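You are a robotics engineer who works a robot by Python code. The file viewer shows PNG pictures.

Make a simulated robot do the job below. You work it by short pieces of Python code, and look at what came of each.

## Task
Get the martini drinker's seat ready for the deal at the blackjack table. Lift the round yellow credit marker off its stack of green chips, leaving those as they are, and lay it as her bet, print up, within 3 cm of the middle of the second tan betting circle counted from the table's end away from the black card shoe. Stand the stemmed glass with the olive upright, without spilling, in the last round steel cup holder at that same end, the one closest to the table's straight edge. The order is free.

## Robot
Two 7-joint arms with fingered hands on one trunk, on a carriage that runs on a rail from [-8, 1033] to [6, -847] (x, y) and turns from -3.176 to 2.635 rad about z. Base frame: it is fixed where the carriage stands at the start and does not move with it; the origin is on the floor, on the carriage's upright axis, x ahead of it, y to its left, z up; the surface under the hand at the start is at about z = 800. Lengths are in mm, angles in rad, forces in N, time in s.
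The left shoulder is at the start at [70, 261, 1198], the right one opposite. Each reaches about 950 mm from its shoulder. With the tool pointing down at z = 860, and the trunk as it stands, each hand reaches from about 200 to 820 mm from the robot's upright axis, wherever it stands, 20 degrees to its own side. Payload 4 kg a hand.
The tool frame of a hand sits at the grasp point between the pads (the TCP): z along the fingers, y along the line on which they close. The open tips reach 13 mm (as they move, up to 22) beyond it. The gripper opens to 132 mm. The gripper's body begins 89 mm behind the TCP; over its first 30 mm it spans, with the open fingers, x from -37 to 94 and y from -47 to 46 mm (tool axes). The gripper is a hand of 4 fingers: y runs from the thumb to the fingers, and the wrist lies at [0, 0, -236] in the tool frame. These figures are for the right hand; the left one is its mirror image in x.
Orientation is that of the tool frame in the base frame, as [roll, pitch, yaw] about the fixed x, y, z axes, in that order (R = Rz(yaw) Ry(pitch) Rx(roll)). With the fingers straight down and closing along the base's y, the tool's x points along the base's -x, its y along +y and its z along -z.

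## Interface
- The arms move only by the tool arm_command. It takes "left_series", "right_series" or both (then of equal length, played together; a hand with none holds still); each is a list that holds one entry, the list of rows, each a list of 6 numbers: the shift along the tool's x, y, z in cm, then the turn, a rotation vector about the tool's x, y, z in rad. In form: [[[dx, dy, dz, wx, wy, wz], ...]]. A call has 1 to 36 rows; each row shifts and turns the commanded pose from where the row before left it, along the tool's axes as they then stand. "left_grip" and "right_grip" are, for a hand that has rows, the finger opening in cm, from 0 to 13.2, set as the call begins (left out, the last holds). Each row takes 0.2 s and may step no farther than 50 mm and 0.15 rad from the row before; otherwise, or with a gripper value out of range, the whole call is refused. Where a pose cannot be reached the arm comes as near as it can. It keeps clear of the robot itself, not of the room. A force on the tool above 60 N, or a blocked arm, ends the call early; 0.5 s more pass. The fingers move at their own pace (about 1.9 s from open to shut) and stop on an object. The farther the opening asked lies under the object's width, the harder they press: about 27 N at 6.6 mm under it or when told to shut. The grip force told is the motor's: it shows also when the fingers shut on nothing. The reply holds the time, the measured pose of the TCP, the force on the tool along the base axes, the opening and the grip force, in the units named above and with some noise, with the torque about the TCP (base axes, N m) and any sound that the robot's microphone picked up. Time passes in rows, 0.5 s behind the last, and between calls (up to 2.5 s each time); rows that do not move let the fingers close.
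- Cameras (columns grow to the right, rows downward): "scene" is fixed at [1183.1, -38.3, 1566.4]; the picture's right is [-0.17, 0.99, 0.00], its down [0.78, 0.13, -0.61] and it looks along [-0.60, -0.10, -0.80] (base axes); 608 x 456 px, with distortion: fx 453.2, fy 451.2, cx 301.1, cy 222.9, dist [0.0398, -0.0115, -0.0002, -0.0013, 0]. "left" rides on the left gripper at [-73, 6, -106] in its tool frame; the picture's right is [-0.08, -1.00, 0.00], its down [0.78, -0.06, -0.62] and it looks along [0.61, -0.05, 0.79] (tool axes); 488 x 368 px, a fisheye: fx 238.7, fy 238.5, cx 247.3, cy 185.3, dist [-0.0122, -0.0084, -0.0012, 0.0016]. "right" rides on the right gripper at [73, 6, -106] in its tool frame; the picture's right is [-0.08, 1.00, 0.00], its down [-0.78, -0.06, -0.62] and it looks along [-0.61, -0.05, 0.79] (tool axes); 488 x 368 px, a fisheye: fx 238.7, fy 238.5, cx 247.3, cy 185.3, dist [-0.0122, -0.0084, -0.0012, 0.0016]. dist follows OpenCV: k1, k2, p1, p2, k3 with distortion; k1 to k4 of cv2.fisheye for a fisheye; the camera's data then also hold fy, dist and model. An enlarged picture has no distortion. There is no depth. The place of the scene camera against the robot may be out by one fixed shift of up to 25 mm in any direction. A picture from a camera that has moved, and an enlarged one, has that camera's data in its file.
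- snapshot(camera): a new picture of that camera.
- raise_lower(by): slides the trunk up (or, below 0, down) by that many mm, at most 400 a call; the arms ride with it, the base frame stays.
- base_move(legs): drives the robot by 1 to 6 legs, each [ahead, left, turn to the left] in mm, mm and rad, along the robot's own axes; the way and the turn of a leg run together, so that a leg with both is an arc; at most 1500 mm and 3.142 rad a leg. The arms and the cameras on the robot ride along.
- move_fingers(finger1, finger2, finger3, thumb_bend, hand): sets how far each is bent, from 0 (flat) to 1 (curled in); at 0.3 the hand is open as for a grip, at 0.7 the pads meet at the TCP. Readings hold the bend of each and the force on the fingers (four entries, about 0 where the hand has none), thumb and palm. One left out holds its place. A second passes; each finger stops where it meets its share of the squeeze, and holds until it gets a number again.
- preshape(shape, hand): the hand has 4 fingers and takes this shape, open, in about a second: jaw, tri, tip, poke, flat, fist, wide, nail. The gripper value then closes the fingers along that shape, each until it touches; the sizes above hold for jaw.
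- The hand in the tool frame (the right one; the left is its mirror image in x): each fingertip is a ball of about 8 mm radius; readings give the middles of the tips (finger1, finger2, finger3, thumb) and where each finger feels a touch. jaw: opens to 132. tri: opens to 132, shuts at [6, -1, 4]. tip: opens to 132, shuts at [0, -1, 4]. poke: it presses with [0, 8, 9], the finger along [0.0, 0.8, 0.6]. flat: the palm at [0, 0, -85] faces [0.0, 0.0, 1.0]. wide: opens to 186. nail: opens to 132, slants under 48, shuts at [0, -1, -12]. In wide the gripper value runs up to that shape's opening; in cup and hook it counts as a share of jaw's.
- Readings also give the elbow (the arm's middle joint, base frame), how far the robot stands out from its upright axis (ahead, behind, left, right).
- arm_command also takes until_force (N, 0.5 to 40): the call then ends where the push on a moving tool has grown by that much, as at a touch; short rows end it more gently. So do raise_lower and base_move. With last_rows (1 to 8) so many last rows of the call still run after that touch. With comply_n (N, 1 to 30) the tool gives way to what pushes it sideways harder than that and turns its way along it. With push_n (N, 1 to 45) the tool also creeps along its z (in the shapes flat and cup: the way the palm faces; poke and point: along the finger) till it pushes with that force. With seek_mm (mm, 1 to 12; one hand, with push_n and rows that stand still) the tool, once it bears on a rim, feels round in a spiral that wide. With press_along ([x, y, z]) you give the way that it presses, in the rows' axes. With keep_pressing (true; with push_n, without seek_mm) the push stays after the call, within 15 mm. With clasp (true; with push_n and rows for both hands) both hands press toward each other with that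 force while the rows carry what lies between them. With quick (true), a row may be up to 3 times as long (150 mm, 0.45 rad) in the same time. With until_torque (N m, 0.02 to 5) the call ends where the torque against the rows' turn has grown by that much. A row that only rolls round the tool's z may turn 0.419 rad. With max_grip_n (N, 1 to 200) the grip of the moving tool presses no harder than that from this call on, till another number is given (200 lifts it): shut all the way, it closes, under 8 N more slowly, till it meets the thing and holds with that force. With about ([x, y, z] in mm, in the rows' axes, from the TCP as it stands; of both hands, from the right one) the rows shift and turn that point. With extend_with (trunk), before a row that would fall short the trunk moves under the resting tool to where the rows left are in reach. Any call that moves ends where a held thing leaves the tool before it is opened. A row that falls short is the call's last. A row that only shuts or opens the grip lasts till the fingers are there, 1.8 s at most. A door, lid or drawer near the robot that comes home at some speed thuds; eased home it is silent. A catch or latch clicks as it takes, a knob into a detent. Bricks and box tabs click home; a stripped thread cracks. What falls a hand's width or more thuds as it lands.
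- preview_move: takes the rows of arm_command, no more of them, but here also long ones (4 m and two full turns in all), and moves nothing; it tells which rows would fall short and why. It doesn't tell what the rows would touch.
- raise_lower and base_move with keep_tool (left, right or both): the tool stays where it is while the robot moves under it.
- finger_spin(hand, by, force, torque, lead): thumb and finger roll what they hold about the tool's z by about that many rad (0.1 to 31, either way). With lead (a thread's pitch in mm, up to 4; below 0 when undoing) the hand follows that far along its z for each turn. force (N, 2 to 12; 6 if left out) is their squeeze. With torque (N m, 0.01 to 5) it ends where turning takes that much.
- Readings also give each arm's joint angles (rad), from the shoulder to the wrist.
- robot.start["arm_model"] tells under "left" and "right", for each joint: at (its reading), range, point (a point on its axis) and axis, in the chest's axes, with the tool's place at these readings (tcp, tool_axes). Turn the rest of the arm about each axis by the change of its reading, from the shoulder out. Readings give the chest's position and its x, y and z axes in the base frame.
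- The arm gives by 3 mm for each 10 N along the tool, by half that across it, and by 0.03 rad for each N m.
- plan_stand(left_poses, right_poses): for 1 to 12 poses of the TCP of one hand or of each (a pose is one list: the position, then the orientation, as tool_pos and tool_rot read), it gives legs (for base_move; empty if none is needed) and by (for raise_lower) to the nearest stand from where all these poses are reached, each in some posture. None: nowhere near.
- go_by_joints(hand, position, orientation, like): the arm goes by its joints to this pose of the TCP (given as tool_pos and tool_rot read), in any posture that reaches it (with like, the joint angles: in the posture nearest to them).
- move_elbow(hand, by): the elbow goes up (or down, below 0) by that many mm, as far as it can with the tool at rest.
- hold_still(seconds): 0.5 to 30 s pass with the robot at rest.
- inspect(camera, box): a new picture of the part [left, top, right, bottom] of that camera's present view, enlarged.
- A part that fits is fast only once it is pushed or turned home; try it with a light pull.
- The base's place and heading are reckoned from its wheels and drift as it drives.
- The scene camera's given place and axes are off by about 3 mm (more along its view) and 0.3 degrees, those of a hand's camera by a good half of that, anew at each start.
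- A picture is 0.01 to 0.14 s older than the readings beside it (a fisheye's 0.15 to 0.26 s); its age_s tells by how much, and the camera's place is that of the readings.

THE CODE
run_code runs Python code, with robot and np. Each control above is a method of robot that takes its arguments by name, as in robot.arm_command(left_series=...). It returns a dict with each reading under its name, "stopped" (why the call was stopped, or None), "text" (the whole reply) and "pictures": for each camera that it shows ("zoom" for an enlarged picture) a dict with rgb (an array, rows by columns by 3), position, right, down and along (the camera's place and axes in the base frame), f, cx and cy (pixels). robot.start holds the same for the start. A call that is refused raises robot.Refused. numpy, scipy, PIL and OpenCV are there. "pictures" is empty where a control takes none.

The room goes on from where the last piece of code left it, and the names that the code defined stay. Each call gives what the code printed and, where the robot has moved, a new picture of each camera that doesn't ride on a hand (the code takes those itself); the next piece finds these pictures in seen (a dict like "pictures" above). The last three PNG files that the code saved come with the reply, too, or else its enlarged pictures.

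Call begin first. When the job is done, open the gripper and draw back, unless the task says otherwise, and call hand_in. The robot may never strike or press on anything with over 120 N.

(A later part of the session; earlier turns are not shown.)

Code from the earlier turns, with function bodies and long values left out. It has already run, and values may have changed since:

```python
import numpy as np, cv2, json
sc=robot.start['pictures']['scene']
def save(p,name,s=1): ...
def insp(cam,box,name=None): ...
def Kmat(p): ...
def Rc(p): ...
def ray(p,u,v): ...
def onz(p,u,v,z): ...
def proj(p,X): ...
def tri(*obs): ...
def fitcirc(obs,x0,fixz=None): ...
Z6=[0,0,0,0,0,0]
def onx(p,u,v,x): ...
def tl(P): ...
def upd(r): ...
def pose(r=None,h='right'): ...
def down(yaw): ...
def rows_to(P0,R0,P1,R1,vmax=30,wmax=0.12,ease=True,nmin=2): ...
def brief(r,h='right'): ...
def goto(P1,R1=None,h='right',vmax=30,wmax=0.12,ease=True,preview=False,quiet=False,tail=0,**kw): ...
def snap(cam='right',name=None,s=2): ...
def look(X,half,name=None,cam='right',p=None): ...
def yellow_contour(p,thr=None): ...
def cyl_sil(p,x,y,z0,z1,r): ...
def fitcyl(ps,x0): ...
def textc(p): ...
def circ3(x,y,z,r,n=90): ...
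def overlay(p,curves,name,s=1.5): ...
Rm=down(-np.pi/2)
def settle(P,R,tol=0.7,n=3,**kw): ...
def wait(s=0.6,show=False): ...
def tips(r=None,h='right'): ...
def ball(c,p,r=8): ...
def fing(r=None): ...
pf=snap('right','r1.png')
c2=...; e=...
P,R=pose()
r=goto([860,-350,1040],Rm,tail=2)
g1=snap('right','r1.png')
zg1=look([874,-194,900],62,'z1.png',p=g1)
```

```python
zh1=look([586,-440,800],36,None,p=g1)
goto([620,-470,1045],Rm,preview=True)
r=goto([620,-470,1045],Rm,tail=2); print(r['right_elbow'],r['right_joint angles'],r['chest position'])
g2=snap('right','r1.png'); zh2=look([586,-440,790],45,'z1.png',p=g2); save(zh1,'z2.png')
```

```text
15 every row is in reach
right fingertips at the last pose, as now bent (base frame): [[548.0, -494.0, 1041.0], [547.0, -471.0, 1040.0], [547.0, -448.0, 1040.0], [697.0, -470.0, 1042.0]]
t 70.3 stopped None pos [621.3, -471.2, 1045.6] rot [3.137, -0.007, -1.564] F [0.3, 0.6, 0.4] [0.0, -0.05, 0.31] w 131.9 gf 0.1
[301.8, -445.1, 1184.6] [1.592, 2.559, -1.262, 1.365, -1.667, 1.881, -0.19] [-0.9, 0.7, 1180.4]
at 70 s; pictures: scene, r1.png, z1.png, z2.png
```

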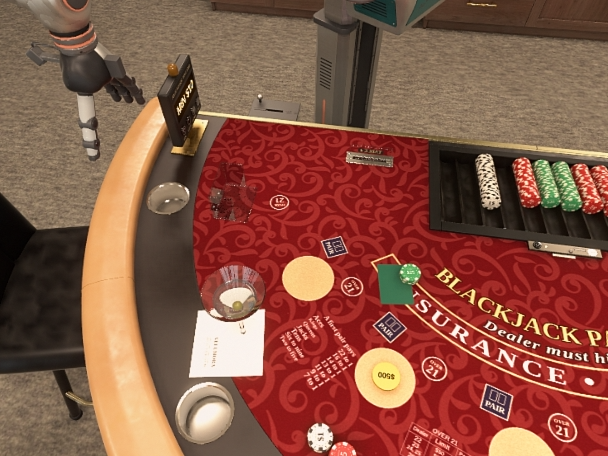

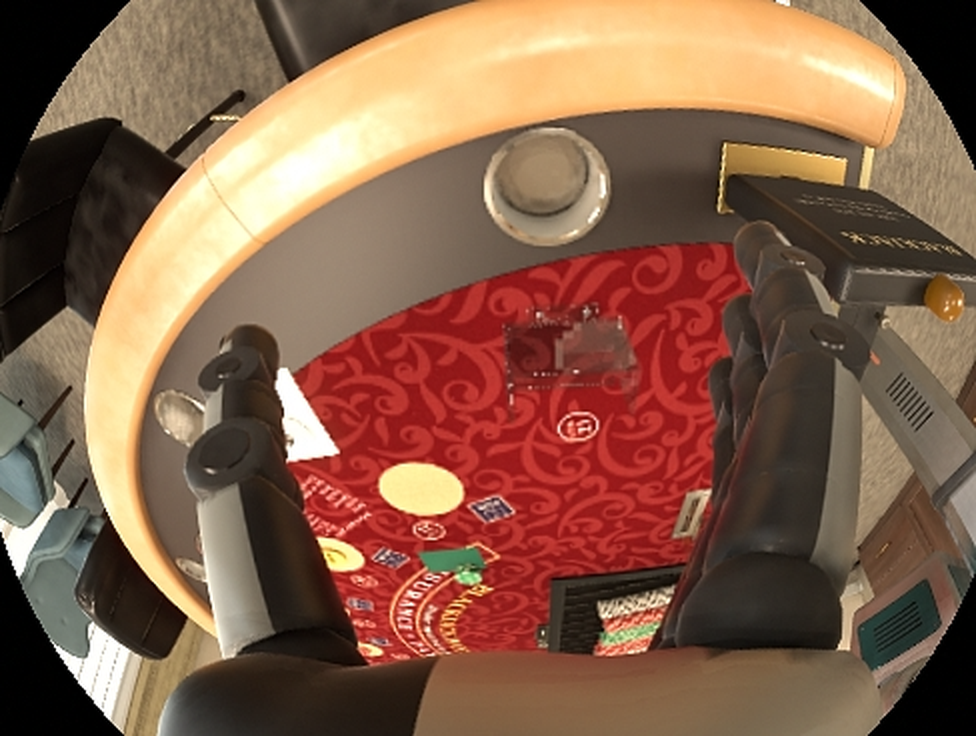

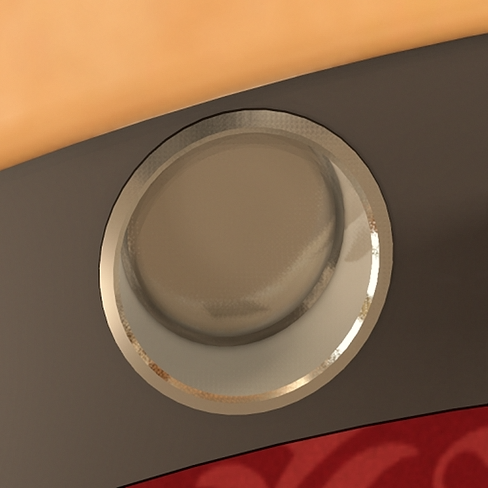

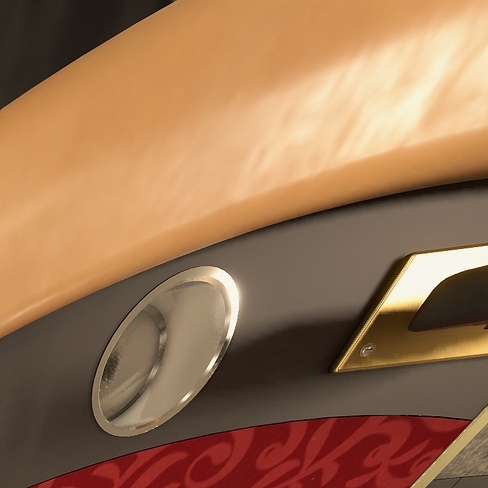

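```python
ho=[(zh2,[(100,275),(394,250),(247,109),(235,415),(140,165),(352,150),(350,360),(140,373)]),(zh1,[(92,400),(240,297),(207,266),(122,436)])]
print('outer',fitcirc(ho,[586,-440,47,802]))
print('inner',fitcirc([(zh2,[(114,275),(381,252),(245,124),(235,400)])],[586,-440,42],802))
for z in (740,745,750,755,760): print(z,fitcirc([(zh2,[(121,250),(343,225),(220,346),(300,318),(150,316)])],[586,-440,42],z))
rim1=[(94,361),(399,355),(248,262),(250,460),(130,296),(363,294)]
print('foot',fitcirc([(zg1,[(171,94),(319,94),(245,31),(245,156)])],[874,-194,34],803))
for z in (955,960,965): print(z,fitcirc([(zg1,rim1)],[874,-194,50],z))
print('sign top corner',tri((g2,944/2,297/2),(sc,172,70)))
goto([800,0,1090],Rm,preview=True)
r=goto([800,0,1090],Rm,vmax=40)
r=upd(robot.base_move(legs=[[0,0,-0.35]])); brief(r); print(r['robot x, y, heading'],r['right_elbow'],r['right_joint angles'])
```

```text
outer (array([ 582.9, -442.9,   47.3,  804.8]), array([ 0.1,  0.2,  0.4,  0.1,  0.3, -0.3, -0.6, -0.4, -0.1,  0.7, -0.9,
        0.6]))
inner (array([ 582.4, -443. ,   43.3]), array([ 0.1,  0.1, -0.1, -0.1]))
740 (array([ 582.2, -438.8,   41.9]), array([-0.1, -0.1, -0.4,  0.2,  0.3]))
745 (array([ 582.6, -440.1,   41.4]), array([-0.1, -0.1, -0.4,  0.2,  0.3]))
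750 (array([ 583. , -441.3,   40.9]), array([-0.1, -0.1, -0.4,  0.2,  0.3]))
755 (array([ 583.4, -442.6,   40.4]), array([-0.1, -0.1, -0.4,  0.2,  0.3]))
760 (array([ 583.9, -443.9,   39.9]), array([-0.1, -0.1, -0.4,  0.2,  0.3]))
foot (array([ 872.6, -194.8,   34.9]), array([-0.1, -0.1,  0.1,  0.1]))
955 (array([ 873.3, -182.4,   52.2]), array([-0. , -0.2, -0.4,  0. ,  0.2,  0.5]))
960 (array([ 872.8, -188.5,   50.8]), array([-0. , -0.2, -0.4,  0. ,  0.2,  0.4]))
965 (array([ 872.4, -194.7,   49.5]), array([-0. , -0.2, -0.4,  0. ,  0.2,  0.4]))
sign top corner (array([ 382.1, -454.9,  990.5]), [5.8, 5.8])
27 every row is in reach
right fingertips at the last pose, as now bent (base frame): [[727.0, -23.0, 1087.0], [727.0, 0.0, 1086.0], [727.0, 23.0, 1086.0], [877.0, 0.0, 1088.0]]
t 74.6 stopped None pos [800.7, -0.2, 1091.9] rot [3.141, -0.004, -1.572] F [0.8, -1.0, -0.1] None w 131.9 gf 0.1
t 76.5 stopped None pos [750.9, -281.0, 1092.4] rot [-3.14, 0.006, -1.93] F [0.0, -0.5, 0.6] None w 131.9 gf 0.0
[0.7, -2.1, 0.672] [483.6, -424.4, 1189.7] [1.063, 1.522, -0.586, 1.276, -1.742, 2.014, 0.737]
at 76 s; pictures: scene
```

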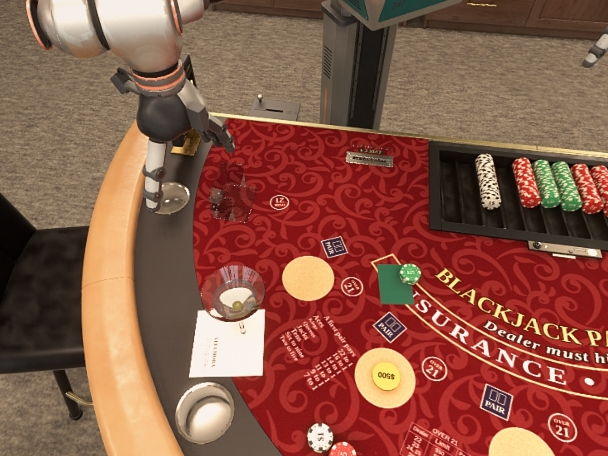

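```python
r=upd(robot.raise_lower(by=70)); brief(r)
goto([590,-445,1045],Rm,preview=True)
r=goto([590,-445,1045],Rm,tail=2); print(r['right_elbow'],r['right_joint angles'],r['chest position'])
g3=snap('right','r1.png'); zh3=look([583,-443,795],42,'z1.png',p=g3)
_=overlay(zh3,[circ3(582.8,-443,804,47.3),circ3(582.8,-443,755,41)],'o.png',2)
```

```text
t 77.9 stopped None pos [752.2, -279.7, 1163.0] rot [-3.14, 0.004, -1.93] F [1.1, 0.3, 0.4] None w 131.9 gf 0.0
14 every row is in reach
right fingertips at the last pose, as now bent (base frame): [[515.0, -468.0, 1040.0], [515.0, -445.0, 1039.0], [515.0, -422.0, 1039.0], [665.0, -445.0, 1041.0]]
t 81.1 stopped None pos [588.3, -446.9, 1045.1] rot [3.139, 0.005, -1.573] F [0.0, 0.3, 0.3] [0.09, -0.06, 0.01] w 131.9 gf 0.1
[273.3, -518.6, 1344.7] [1.15, 2.224, -1.422, 1.677, -1.332, 1.36, 0.122] [0.4, -0.9, 1257.8]
at 81 s; pictures: scene, r1.png, z1.png, o.png
```

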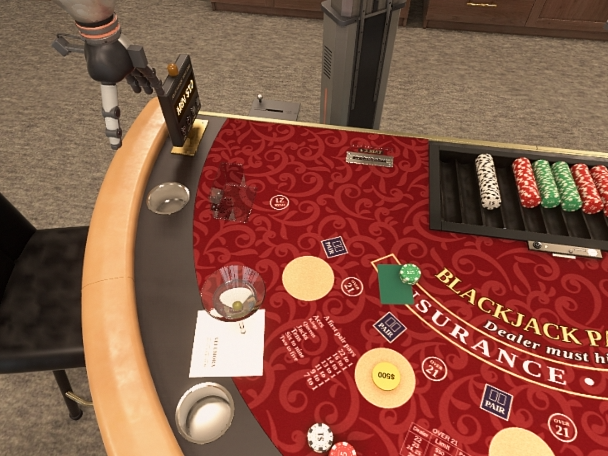

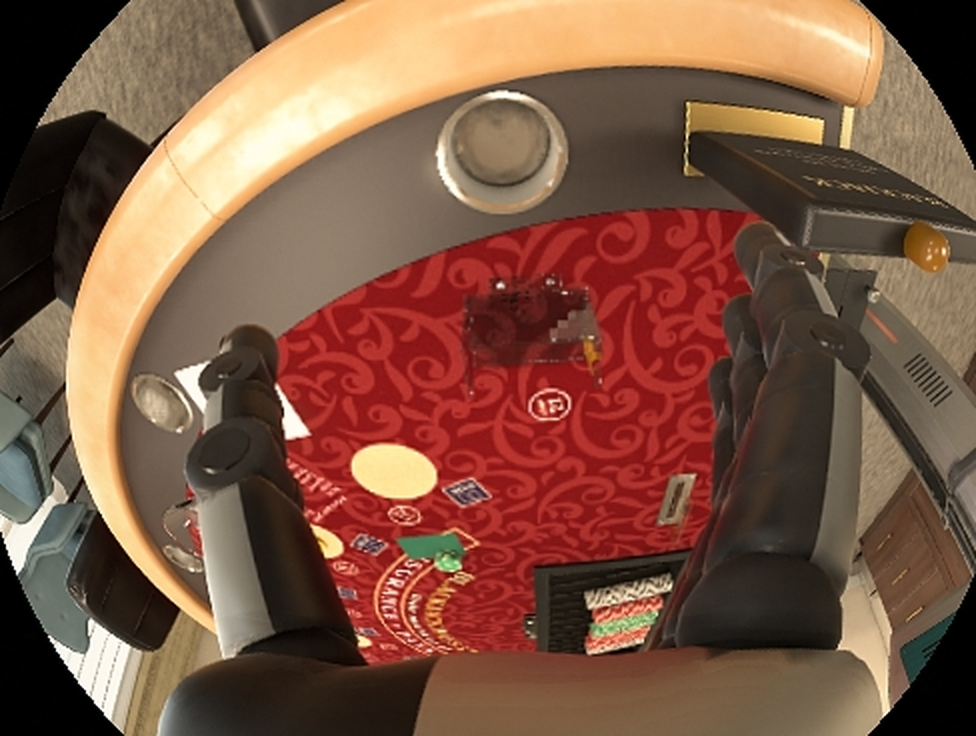

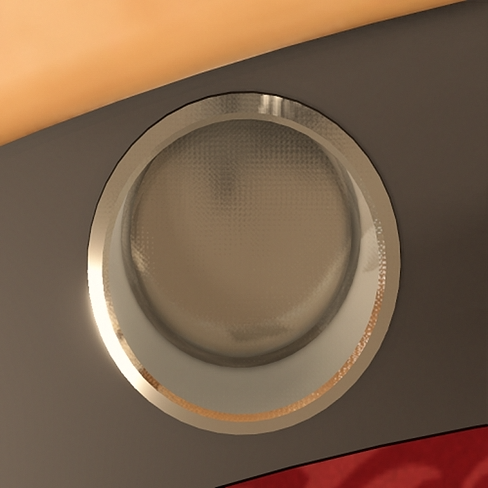

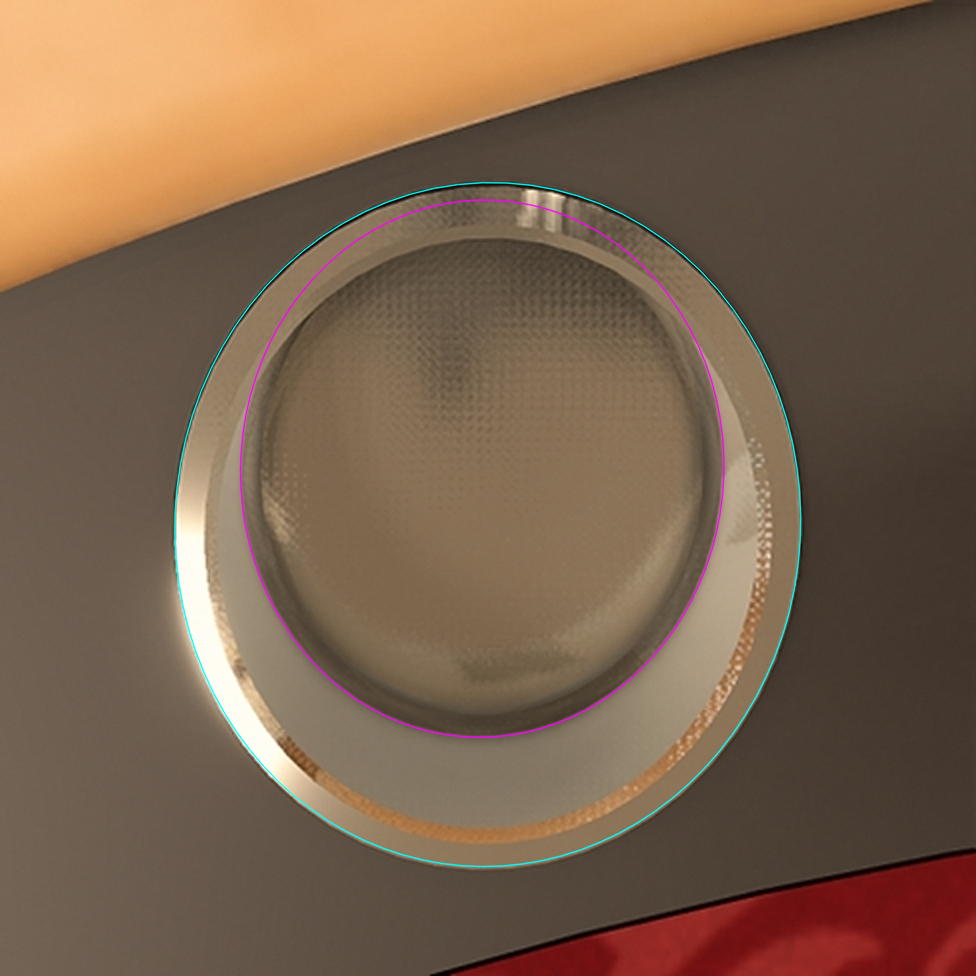

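```python
goto([583,-443,900],Rm,preview=True)
print('sign corner',tri((g2,838/2,265/2),(g3,803/2,207/2),(sc,159,100)))
goto([873,-195,1030],Rm,preview=True)
r=goto([873,-195,1030],Rm,tail=2); print(r['right_elbow'],r['right_joint angles'],r['chest position'])
g4=snap('right','r1.png'); zg4=look([873,-195,930],85,'z1.png',p=g4)
gc=lambda x,y,zr=964,zf=803:[circ3(x,y,zr,49.7),circ3(x,y,zf,35)]
_=overlay(zg4,gc(872.5,-194.8),'o.png',2)
```

```text
8 every row is in reach
right fingertips at the last pose, as now bent (base frame): [[510.0, -465.0, 895.0], [510.0, -442.0, 893.0], [510.0, -419.0, 893.0], [660.0, -442.0, 896.0]]
sign corner (array([ 454.2, -459.9,  969.4]), [4.0, 5.2, 9.1])
20 every row is in reach
right fingertips at the last pose, as now bent (base frame): [[799.0, -216.0, 1024.0], [799.0, -193.0, 1023.0], [798.0, -170.0, 1023.0], [949.0, -192.0, 1025.0]]
t 85.6 stopped None pos [872.5, -193.3, 1030.4] rot [-3.137, -0.002, -1.564] F [0.0, -0.3, -0.3] [-0.02, 0.12, 0.23] w 131.9 gf 0.0
[561.1, -303.6, 1224.1] [1.29, 1.136, -0.958, 0.763, -1.915, 1.723, 0.232] [-0.6, -0.2, 1257.1]
at 86 s; pictures: scene, r1.png, z1.png, o.png
```

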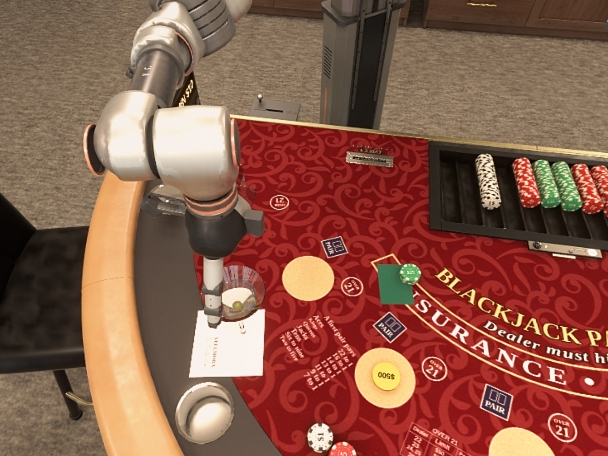

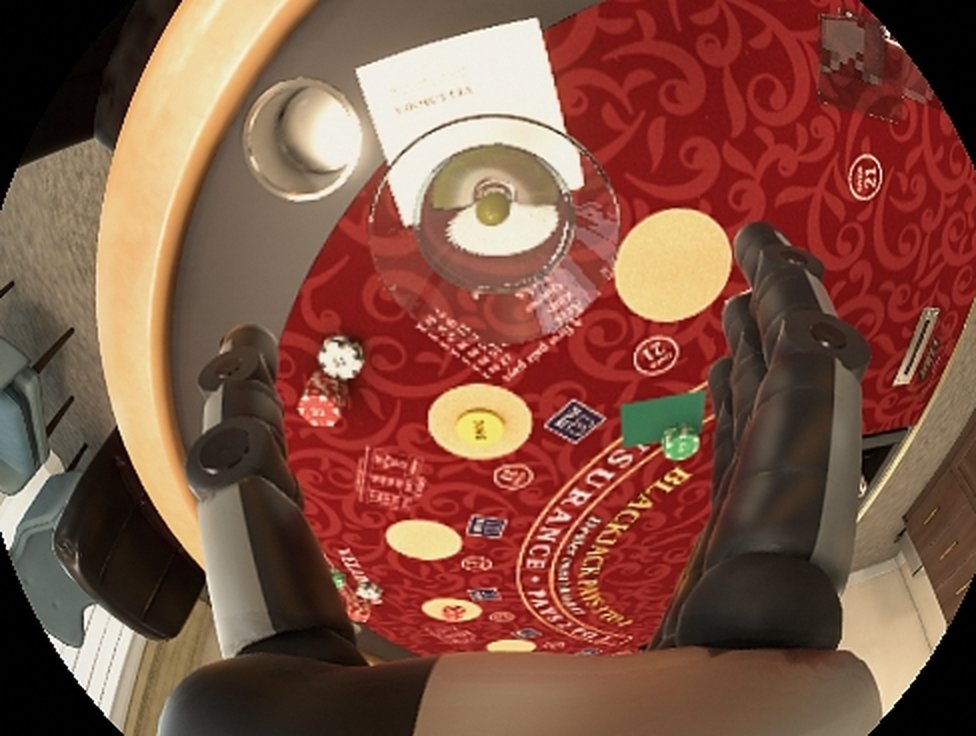

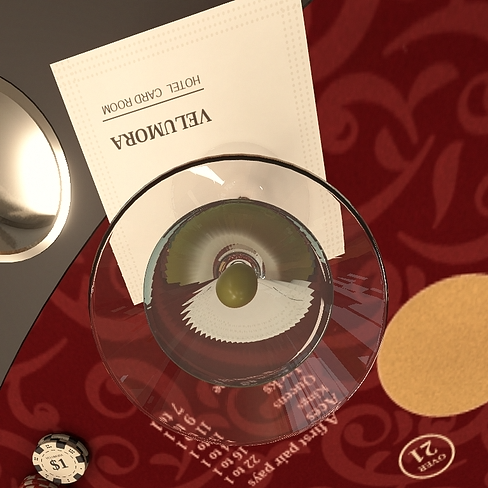

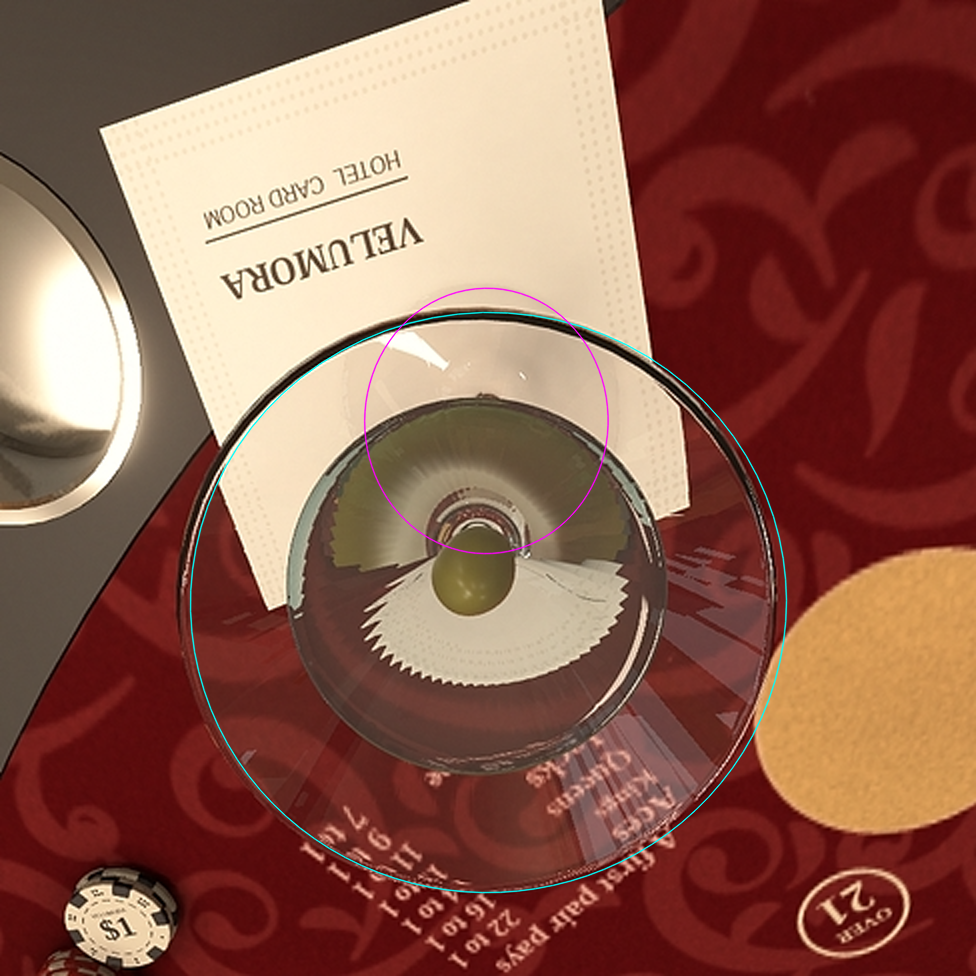

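```python
rim4=[(177/2,595/2),(777/2,595/2),(478/2,308/2),(478/2,893/2),(268/2,387/2),(690/2,388/2)]
print(fitcirc([(zg4,rim4),(zg1,rim1)],[874,-194,50,964]))
goto([875.6,-195,985],Rm,vmax=15,tail=1)
r=goto([875.6,-195,957],Rm,vmax=6,tail=2,until_force=2.5); r=wait(0.5,True); fing()
g5=snap('right','r1.png'); zg5=look([874,-195,964],135,None,p=g5)
_=overlay(zg5,[circ3(874.3,-195,964,50)]+[ball(c,zg5) for c in tips()],'o.png',2)
zs5=insp('scene',[180,235,290,365],'z2.png')
```

```text
(array([ 873.1, -196.1,   49.4,  966.2]), array([ 1. , -1. , -0.2,  0.4,  0.8, -0.1, -1. ,  0.5, -0.4, -0.3, -0.5,
        0.9]))
t 87.0 stopped None pos [875.6, -193.6, 983.7] rot [-3.141, -0.002, -1.574] F [-0.1, 0.9, -0.4] None w 131.9 gf 0.0
t 89.1 stopped None pos [875.0, -196.9, 957.9] rot [-3.139, -0.002, -1.574] F [-0.4, 0.7, 0.2] [-0.1, -0.04, 0.11] w 131.9 gf 0.0
t 89.6 stopped None pos [875.1, -196.9, 958.0] rot [-3.139, -0.002, -1.574] F [-1.0, -0.6, -0.4] [0.47, 0.25, -0.1] w 131.9 gf 0.2
 tips [[22.7, 73.7, 4.5], [0.4, 74.7, 6.5], [-23.4, 73.7, 5.2], [0.4, -76.4, 4.8]] ff [0.0, 0.0, 0.0, 0.0, 0.0, 0.0] touch None M [-0.01, 0.03, -0.01]
at 90 s; pictures: scene, r1.png, o.png, z2.png
```

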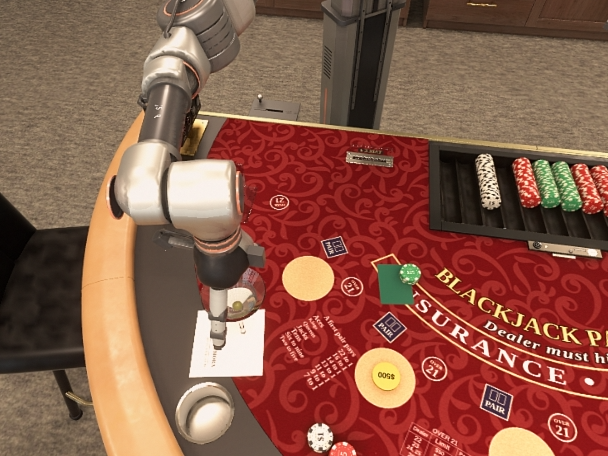

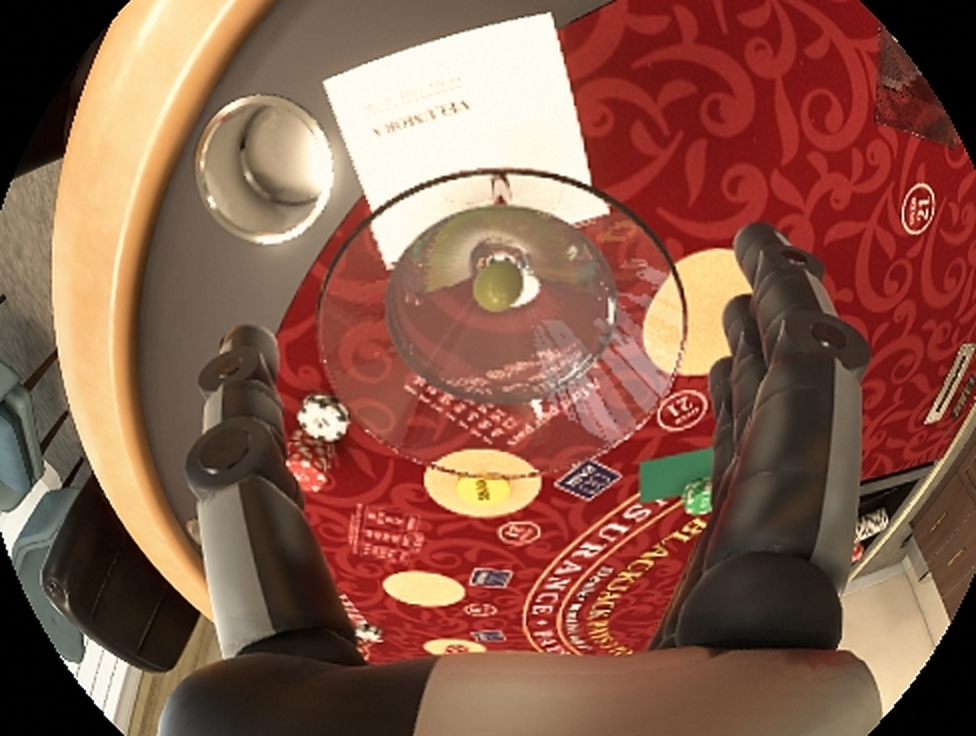

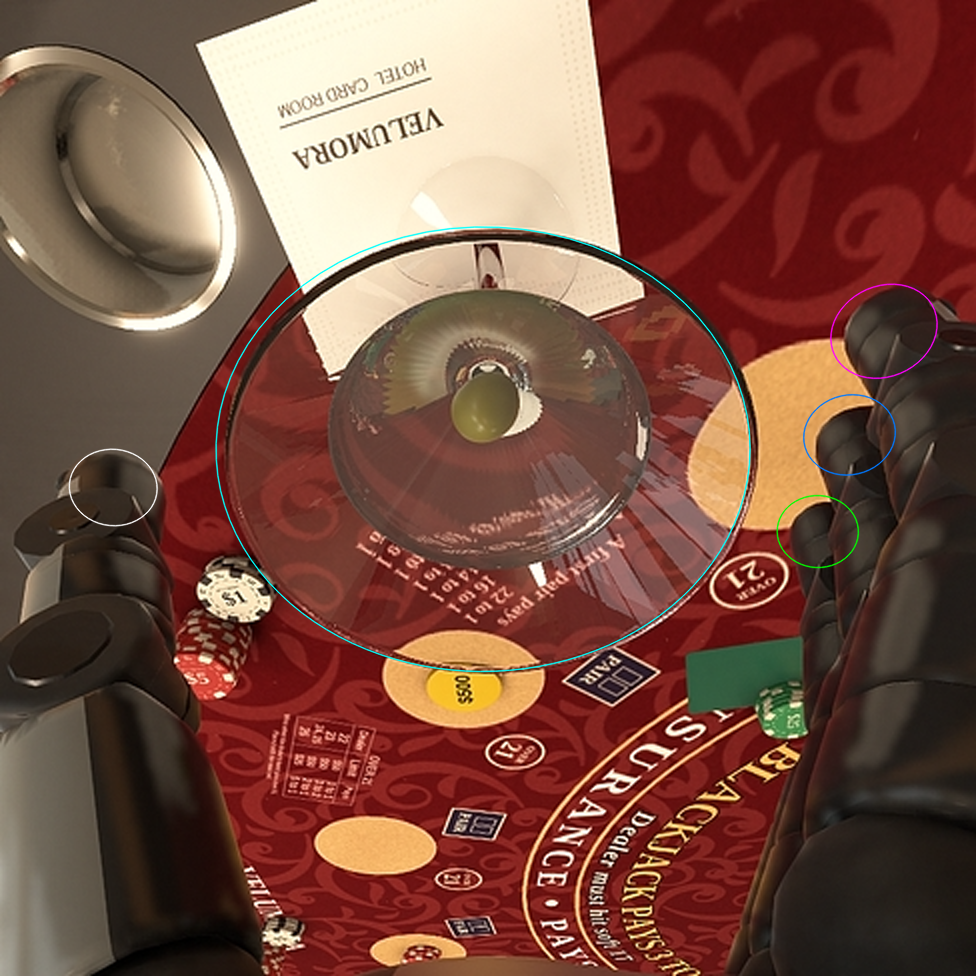

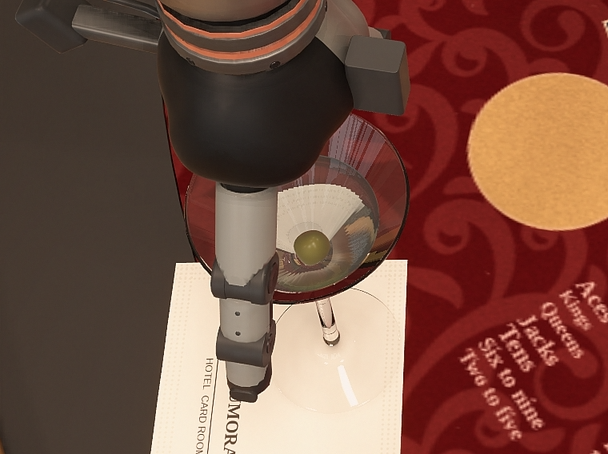

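```python
r=upd(robot.arm_command(right_series=[[Z6]*3],right_grip=11.0,max_grip_n=6)); brief(r); fing()
r=upd(robot.arm_command(right_series=[[Z6]*12],right_grip=7.5,max_grip_n=6)); brief(r); fing()
g6=snap('right'); zg6=look([874,-195,964],135,None,p=g6)
_=overlay(zg6,[circ3(872.8,-195,964.5,49.7),circ3(872.8,-195,803,35)],'o.png',2)
zs6=insp('scene',[180,235,290,365],'z2.png')
```

```text
t 91.6 stopped None pos [875.1, -196.9, 957.9] rot [-3.139, -0.002, -1.574] F [-0.4, 0.5, -1.2] [0.03, -0.01, 0.07] w 110.0 gf 0.0
 tips [[22.9, 63.1, 4.5], [0.1, 63.3, 6.7], [-23.4, 63.2, 5.6], [0.2, -64.4, 4.0]] ff [0.0, 0.0, 0.1, 0.0, 0.0, 0.0] touch None M [0.0, -0.01, -0.01]
t 94.6 stopped None pos [875.1, -196.3, 957.4] rot [-3.139, -0.002, -1.574] F [0.0, 0.4, -1.3] [-0.1, 0.14, -0.16] w 79.6 gf 6.2
 tips [[22.8, 43.8, 5.0], [0.0, 49.8, 4.7], [-23.6, 45.6, 5.5], [0.4, -55.4, 2.9]] ff [1.4, 3.3, 1.6, 0.1, 6.4, 0.1] touch [[20.4, 42.9, -4.5], [-0.1, 49.5, -6.6], [-19.3, 44.3, -6.1], [0.2, -48.0, -5.2]] M [0.0, -0.03, 0.0]
at 95 s; pictures: scene, o.png, z2.png
```

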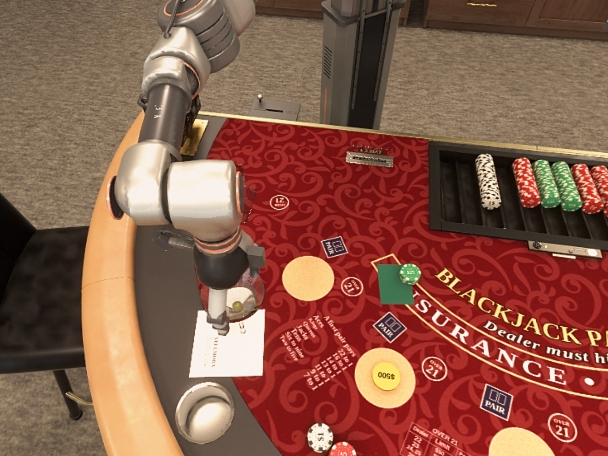

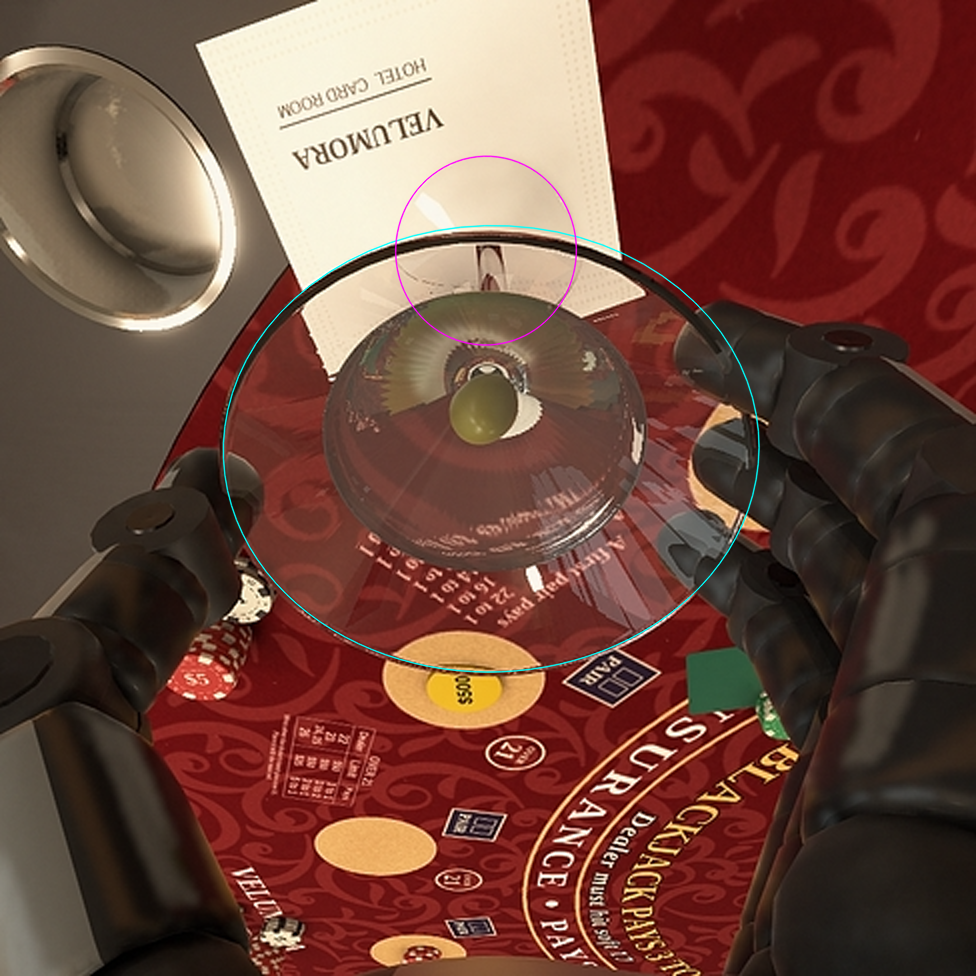

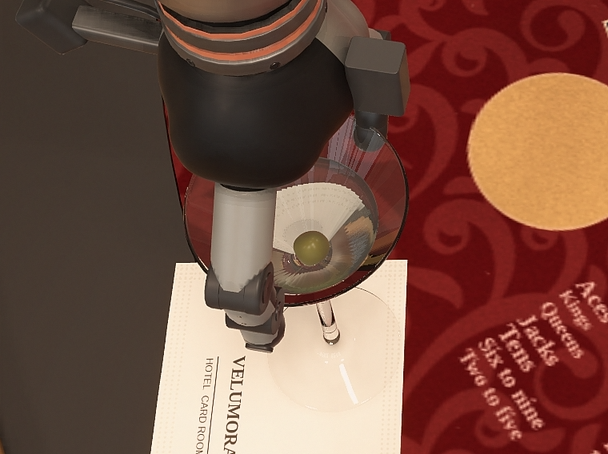

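```python
r=upd(robot.arm_command(right_series=[[Z6]*6],right_grip=6.5,max_grip_n=9)); brief(r); fing()
r=upd(robot.arm_command(right_series=[[[0,0,-d,0,0,0] for d in (0.05,0.1,0.15,0.2,0.25,0.25,0.2,0.15,0.1,0.05)]+[Z6]*3])); brief(r); fing()
r=wait(1.5,True); fing()
P,R=pose()
g7=snap('right'); zg7=look(P+[0,0,6],135,None,p=g7)
_=overlay(zg7,[circ3(P[0]-2.3,P[1]+1.5,P[2]+6.5,49.7),circ3(P[0]-2.3,P[1]+1.5,P[2]-155,35)],'o.png',2)
zs7=insp('scene',[180,235,290,365],'z2.png')
```

```text
t 96.0 stopped None pos [875.1, -196.3, 957.5] rot [-3.139, -0.002, -1.574] F [0.6, 0.6, 0.6] [0.09, -0.05, -0.02] w 79.7 gf 9.2
 tips [[22.8, 43.8, 5.0], [0.0, 49.8, 4.7], [-23.6, 45.6, 5.5], [0.8, -55.1, 3.5]] ff [2.4, 4.1, 2.0, 0.1, 9.3, 0.0] touch [[19.6, 42.0, -3.9], [-0.7, 48.4, -6.9], [-20.8, 43.5, -5.8], [-0.1, -48.8, -5.6]] M [0.01, -0.06, 0.01]
t 98.7 stopped None pos [873.6, -196.5, 972.1] rot [-3.141, -0.002, -1.574] F [0.4, -0.4, -2.4] [0.25, 0.18, -1.78] w 79.7 gf 9.1
 tips [[22.8, 43.8, 5.0], [0.0, 49.8, 4.7], [-23.6, 45.6, 5.5], [0.8, -55.1, 3.5]] ff [2.5, 4.3, 2.2, 0.0, 9.3, 0.0] touch [[19.5, 42.2, -4.4], [-0.1, 49.0, -7.0], [-21.6, 44.8, -5.0], [0.1, -48.6, -5.7]] M [0.01, 0.01, -0.01]
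t 100.2 stopped None pos [873.5, -196.5, 972.1] rot [-3.141, -0.002, -1.574] F [-0.5, -0.3, -2.4] [0.09, 0.06, -2.32] w 79.7 gf 9.1
 tips [[22.8, 43.8, 5.0], [0.0, 49.8, 4.7], [-23.6, 45.6, 5.5], [0.8, -55.1, 3.5]] ff [2.5, 4.2, 2.2, 0.0, 9.1, 0.0] touch [[20.1, 41.5, -3.9], [-0.1, 49.3, -7.1], [-21.1, 44.4, -5.3], [-0.1, -48.5, -5.2]] M [-0.01, -0.02, 0.03]
at 100 s; pictures: scene, o.png, z2.png
```

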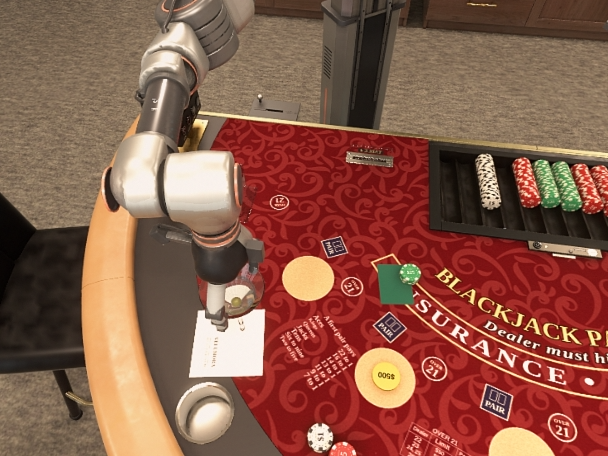

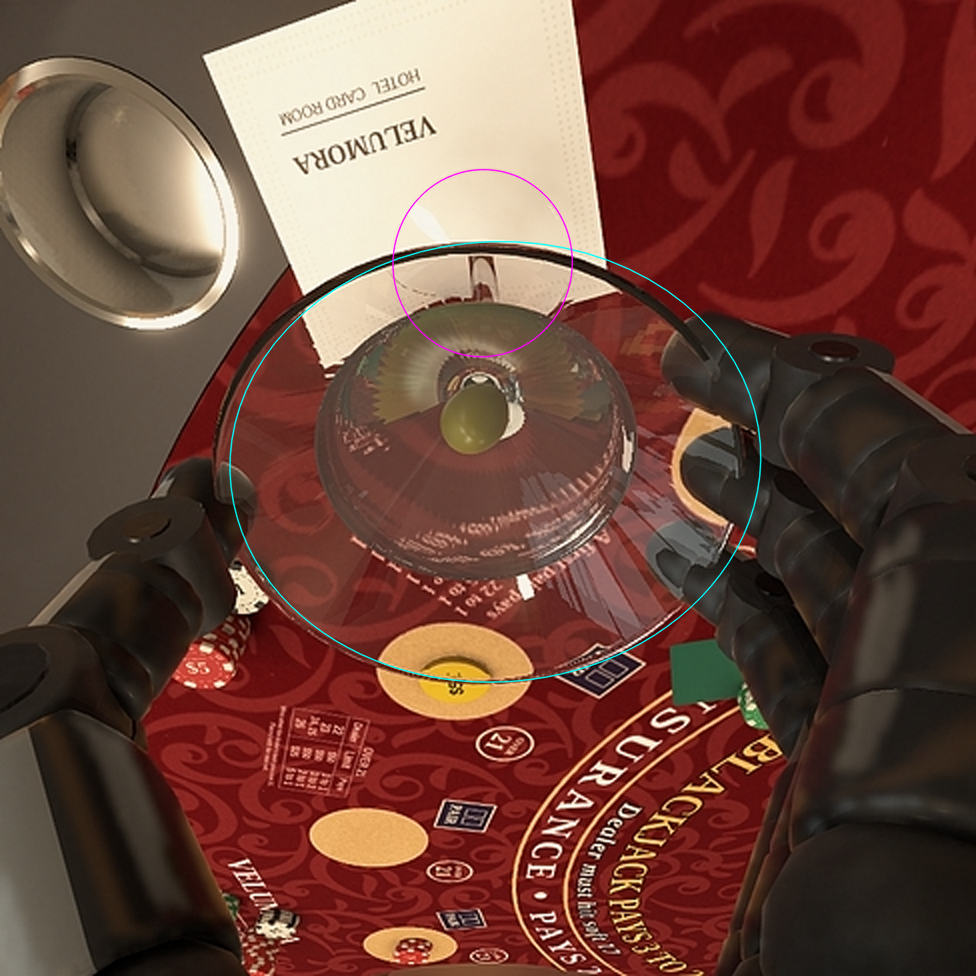

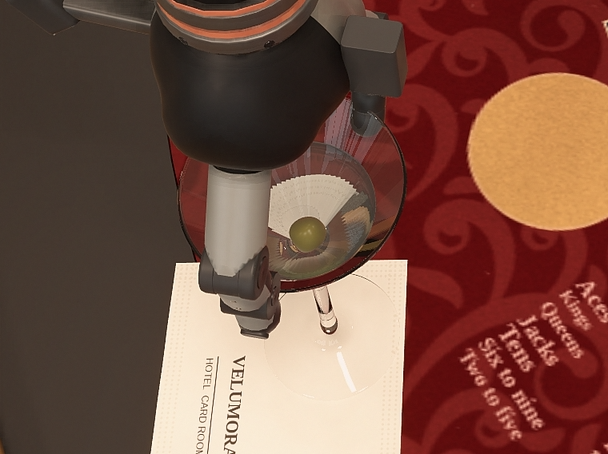

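```python
r=goto([873,-196,1055],Rm,vmax=9,tail=1); fing()
P0,R0=pose(); C=np.array([740,-410,1055.]); P1=np.array([584.5,-444.5,1055.])
t=np.arange(37)/36; s=(1-np.cos(np.pi*t))/2
pts=np.outer((1-s)**2,P0)+np.outer(2*s*(1-s),C)+np.outer(s**2,P1)
rows=[[float(x) for x in Rm.inv().apply(d)/10]+[0,0,0] for d in np.diff(pts,axis=0)]
pv=robot.preview_move(right_series=[rows])['text']; print(pv)
if 'every row is in reach' in pv:
    r=upd(robot.arm_command(right_series=[rows])); brief(r); fing()
    r=wait(1.0,True); print(r['right_elbow'],r['right_joint angles'])
    g8=snap('right','r1.png')
```

```text
t 103.5 stopped None pos [876.0, -195.7, 1054.1] rot [3.137, -0.002, -1.568] F [0.2, 0.0, -1.4] None w 79.6 gf 8.5
 tips [[22.8, 43.8, 5.0], [0.0, 49.8, 4.7], [-23.6, 45.6, 5.5], [0.8, -55.1, 3.5]] ff [2.5, 4.1, 2.2, 0.0, 9.3, 0.0] touch [[20.3, 41.1, -4.5], [0.2, 49.6, -6.8], [-21.6, 43.8, -4.6], [-0.5, -47.5, -5.4]] M [0.03, -0.01, -0.03]
every row is in reach
right fingertips at the last pose, as now bent (base frame): [[541.0, -469.0, 1051.0], [535.0, -446.0, 1051.0], [540.0, -423.0, 1051.0], [640.0, -445.0, 1052.0]]
t 110.8 stopped None pos [585.9, -445.1, 1055.8] rot [3.136, 0.005, -1.567] F [0.1, 0.1, -2.7] None w 79.1 gf 9.1
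 tips [[22.8, 43.8, 5.0], [0.0, 49.8, 4.7], [-23.6, 45.6, 5.5], [-0.1, -54.4, 4.8]] ff [2.5, 4.1, 2.0, 0.1, 9.0, 0.1] touch [[20.2, 42.7, -3.9], [0.3, 49.2, -6.7], [-20.3, 43.8, -5.4], [0.4, -47.7, -4.5]] M [0.0, 0.02, 0.02]
t 111.8 stopped None pos [586.1, -445.2, 1055.7] rot [3.136, 0.005, -1.568] F [0.0, 0.4, -1.7] [0.28, 0.23, -2.32] w 79.1 gf 9.2
[265.0, -521.2, 1344.2] [1.166, 2.238, -1.396, 1.684, -1.333, 1.401, 0.119]
at 112 s; pictures: scene, r1.png
```

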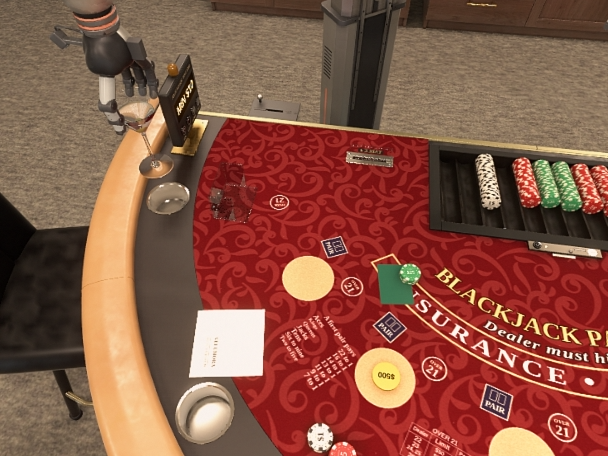

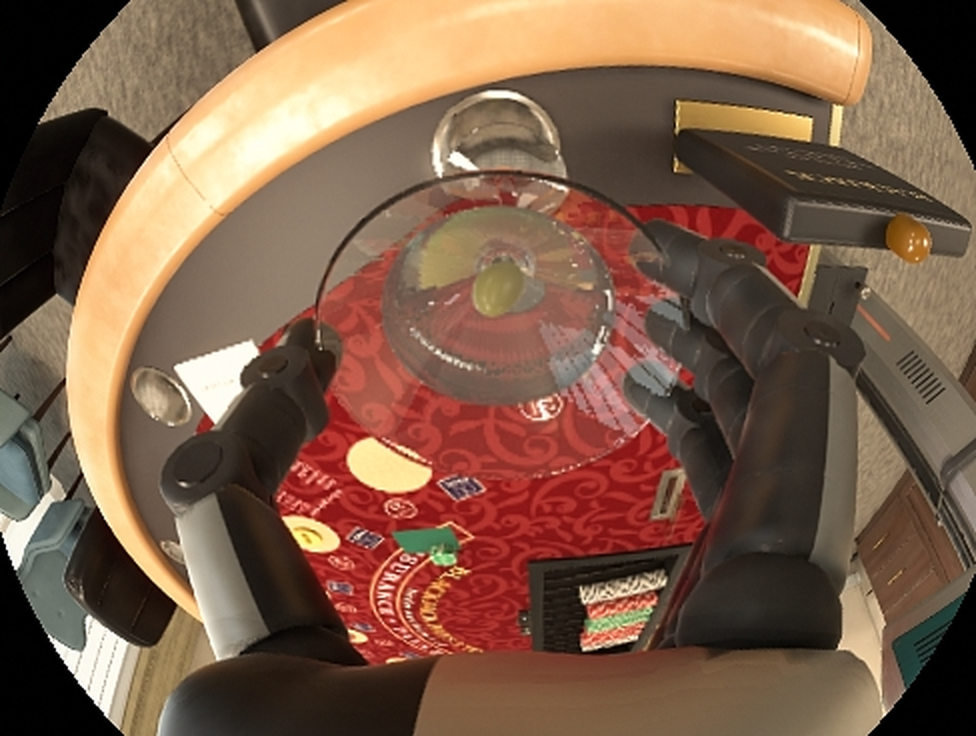

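```python
r=goto([585,-444.5,971],Rm,vmax=9,tail=2,until_force=3); r=wait(0.8,True); fing()
g9=snap('right','r1.png'); zg9=look([583,-443,808],58,'z1.png',p=g9)
zs9=insp('scene',[135,160,205,225],'z2.png')
save(zg9,'z1.png',2)
```

```text
t 116.3 stopped None pos [583.3, -443.7, 970.3] rot [3.136, -0.005, -1.568] F [0.0, 0.1, -2.3] [-0.05, -0.12, -2.79] w 79.1 gf 8.6
t 117.1 stopped None pos [583.4, -443.7, 970.4] rot [3.136, -0.005, -1.568] F [0.4, -0.1, -2.0] [-0.34, 0.05, -2.48] w 79.1 gf 9.3
 tips [[22.8, 43.8, 5.0], [0.0, 49.8, 4.7], [-23.6, 45.6, 5.5], [-0.1, -54.4, 4.8]] ff [2.3, 4.0, 2.0, 0.1, 8.9, 0.0] touch [[20.0, 42.2, -3.5], [0.3, 48.7, -8.0], [-20.0, 44.2, -4.7], [-0.2, -48.1, -4.8]] M [0.0, 0.0, -0.01]
at 117 s; pictures: scene, r1.png, z2.png, z1.png
```

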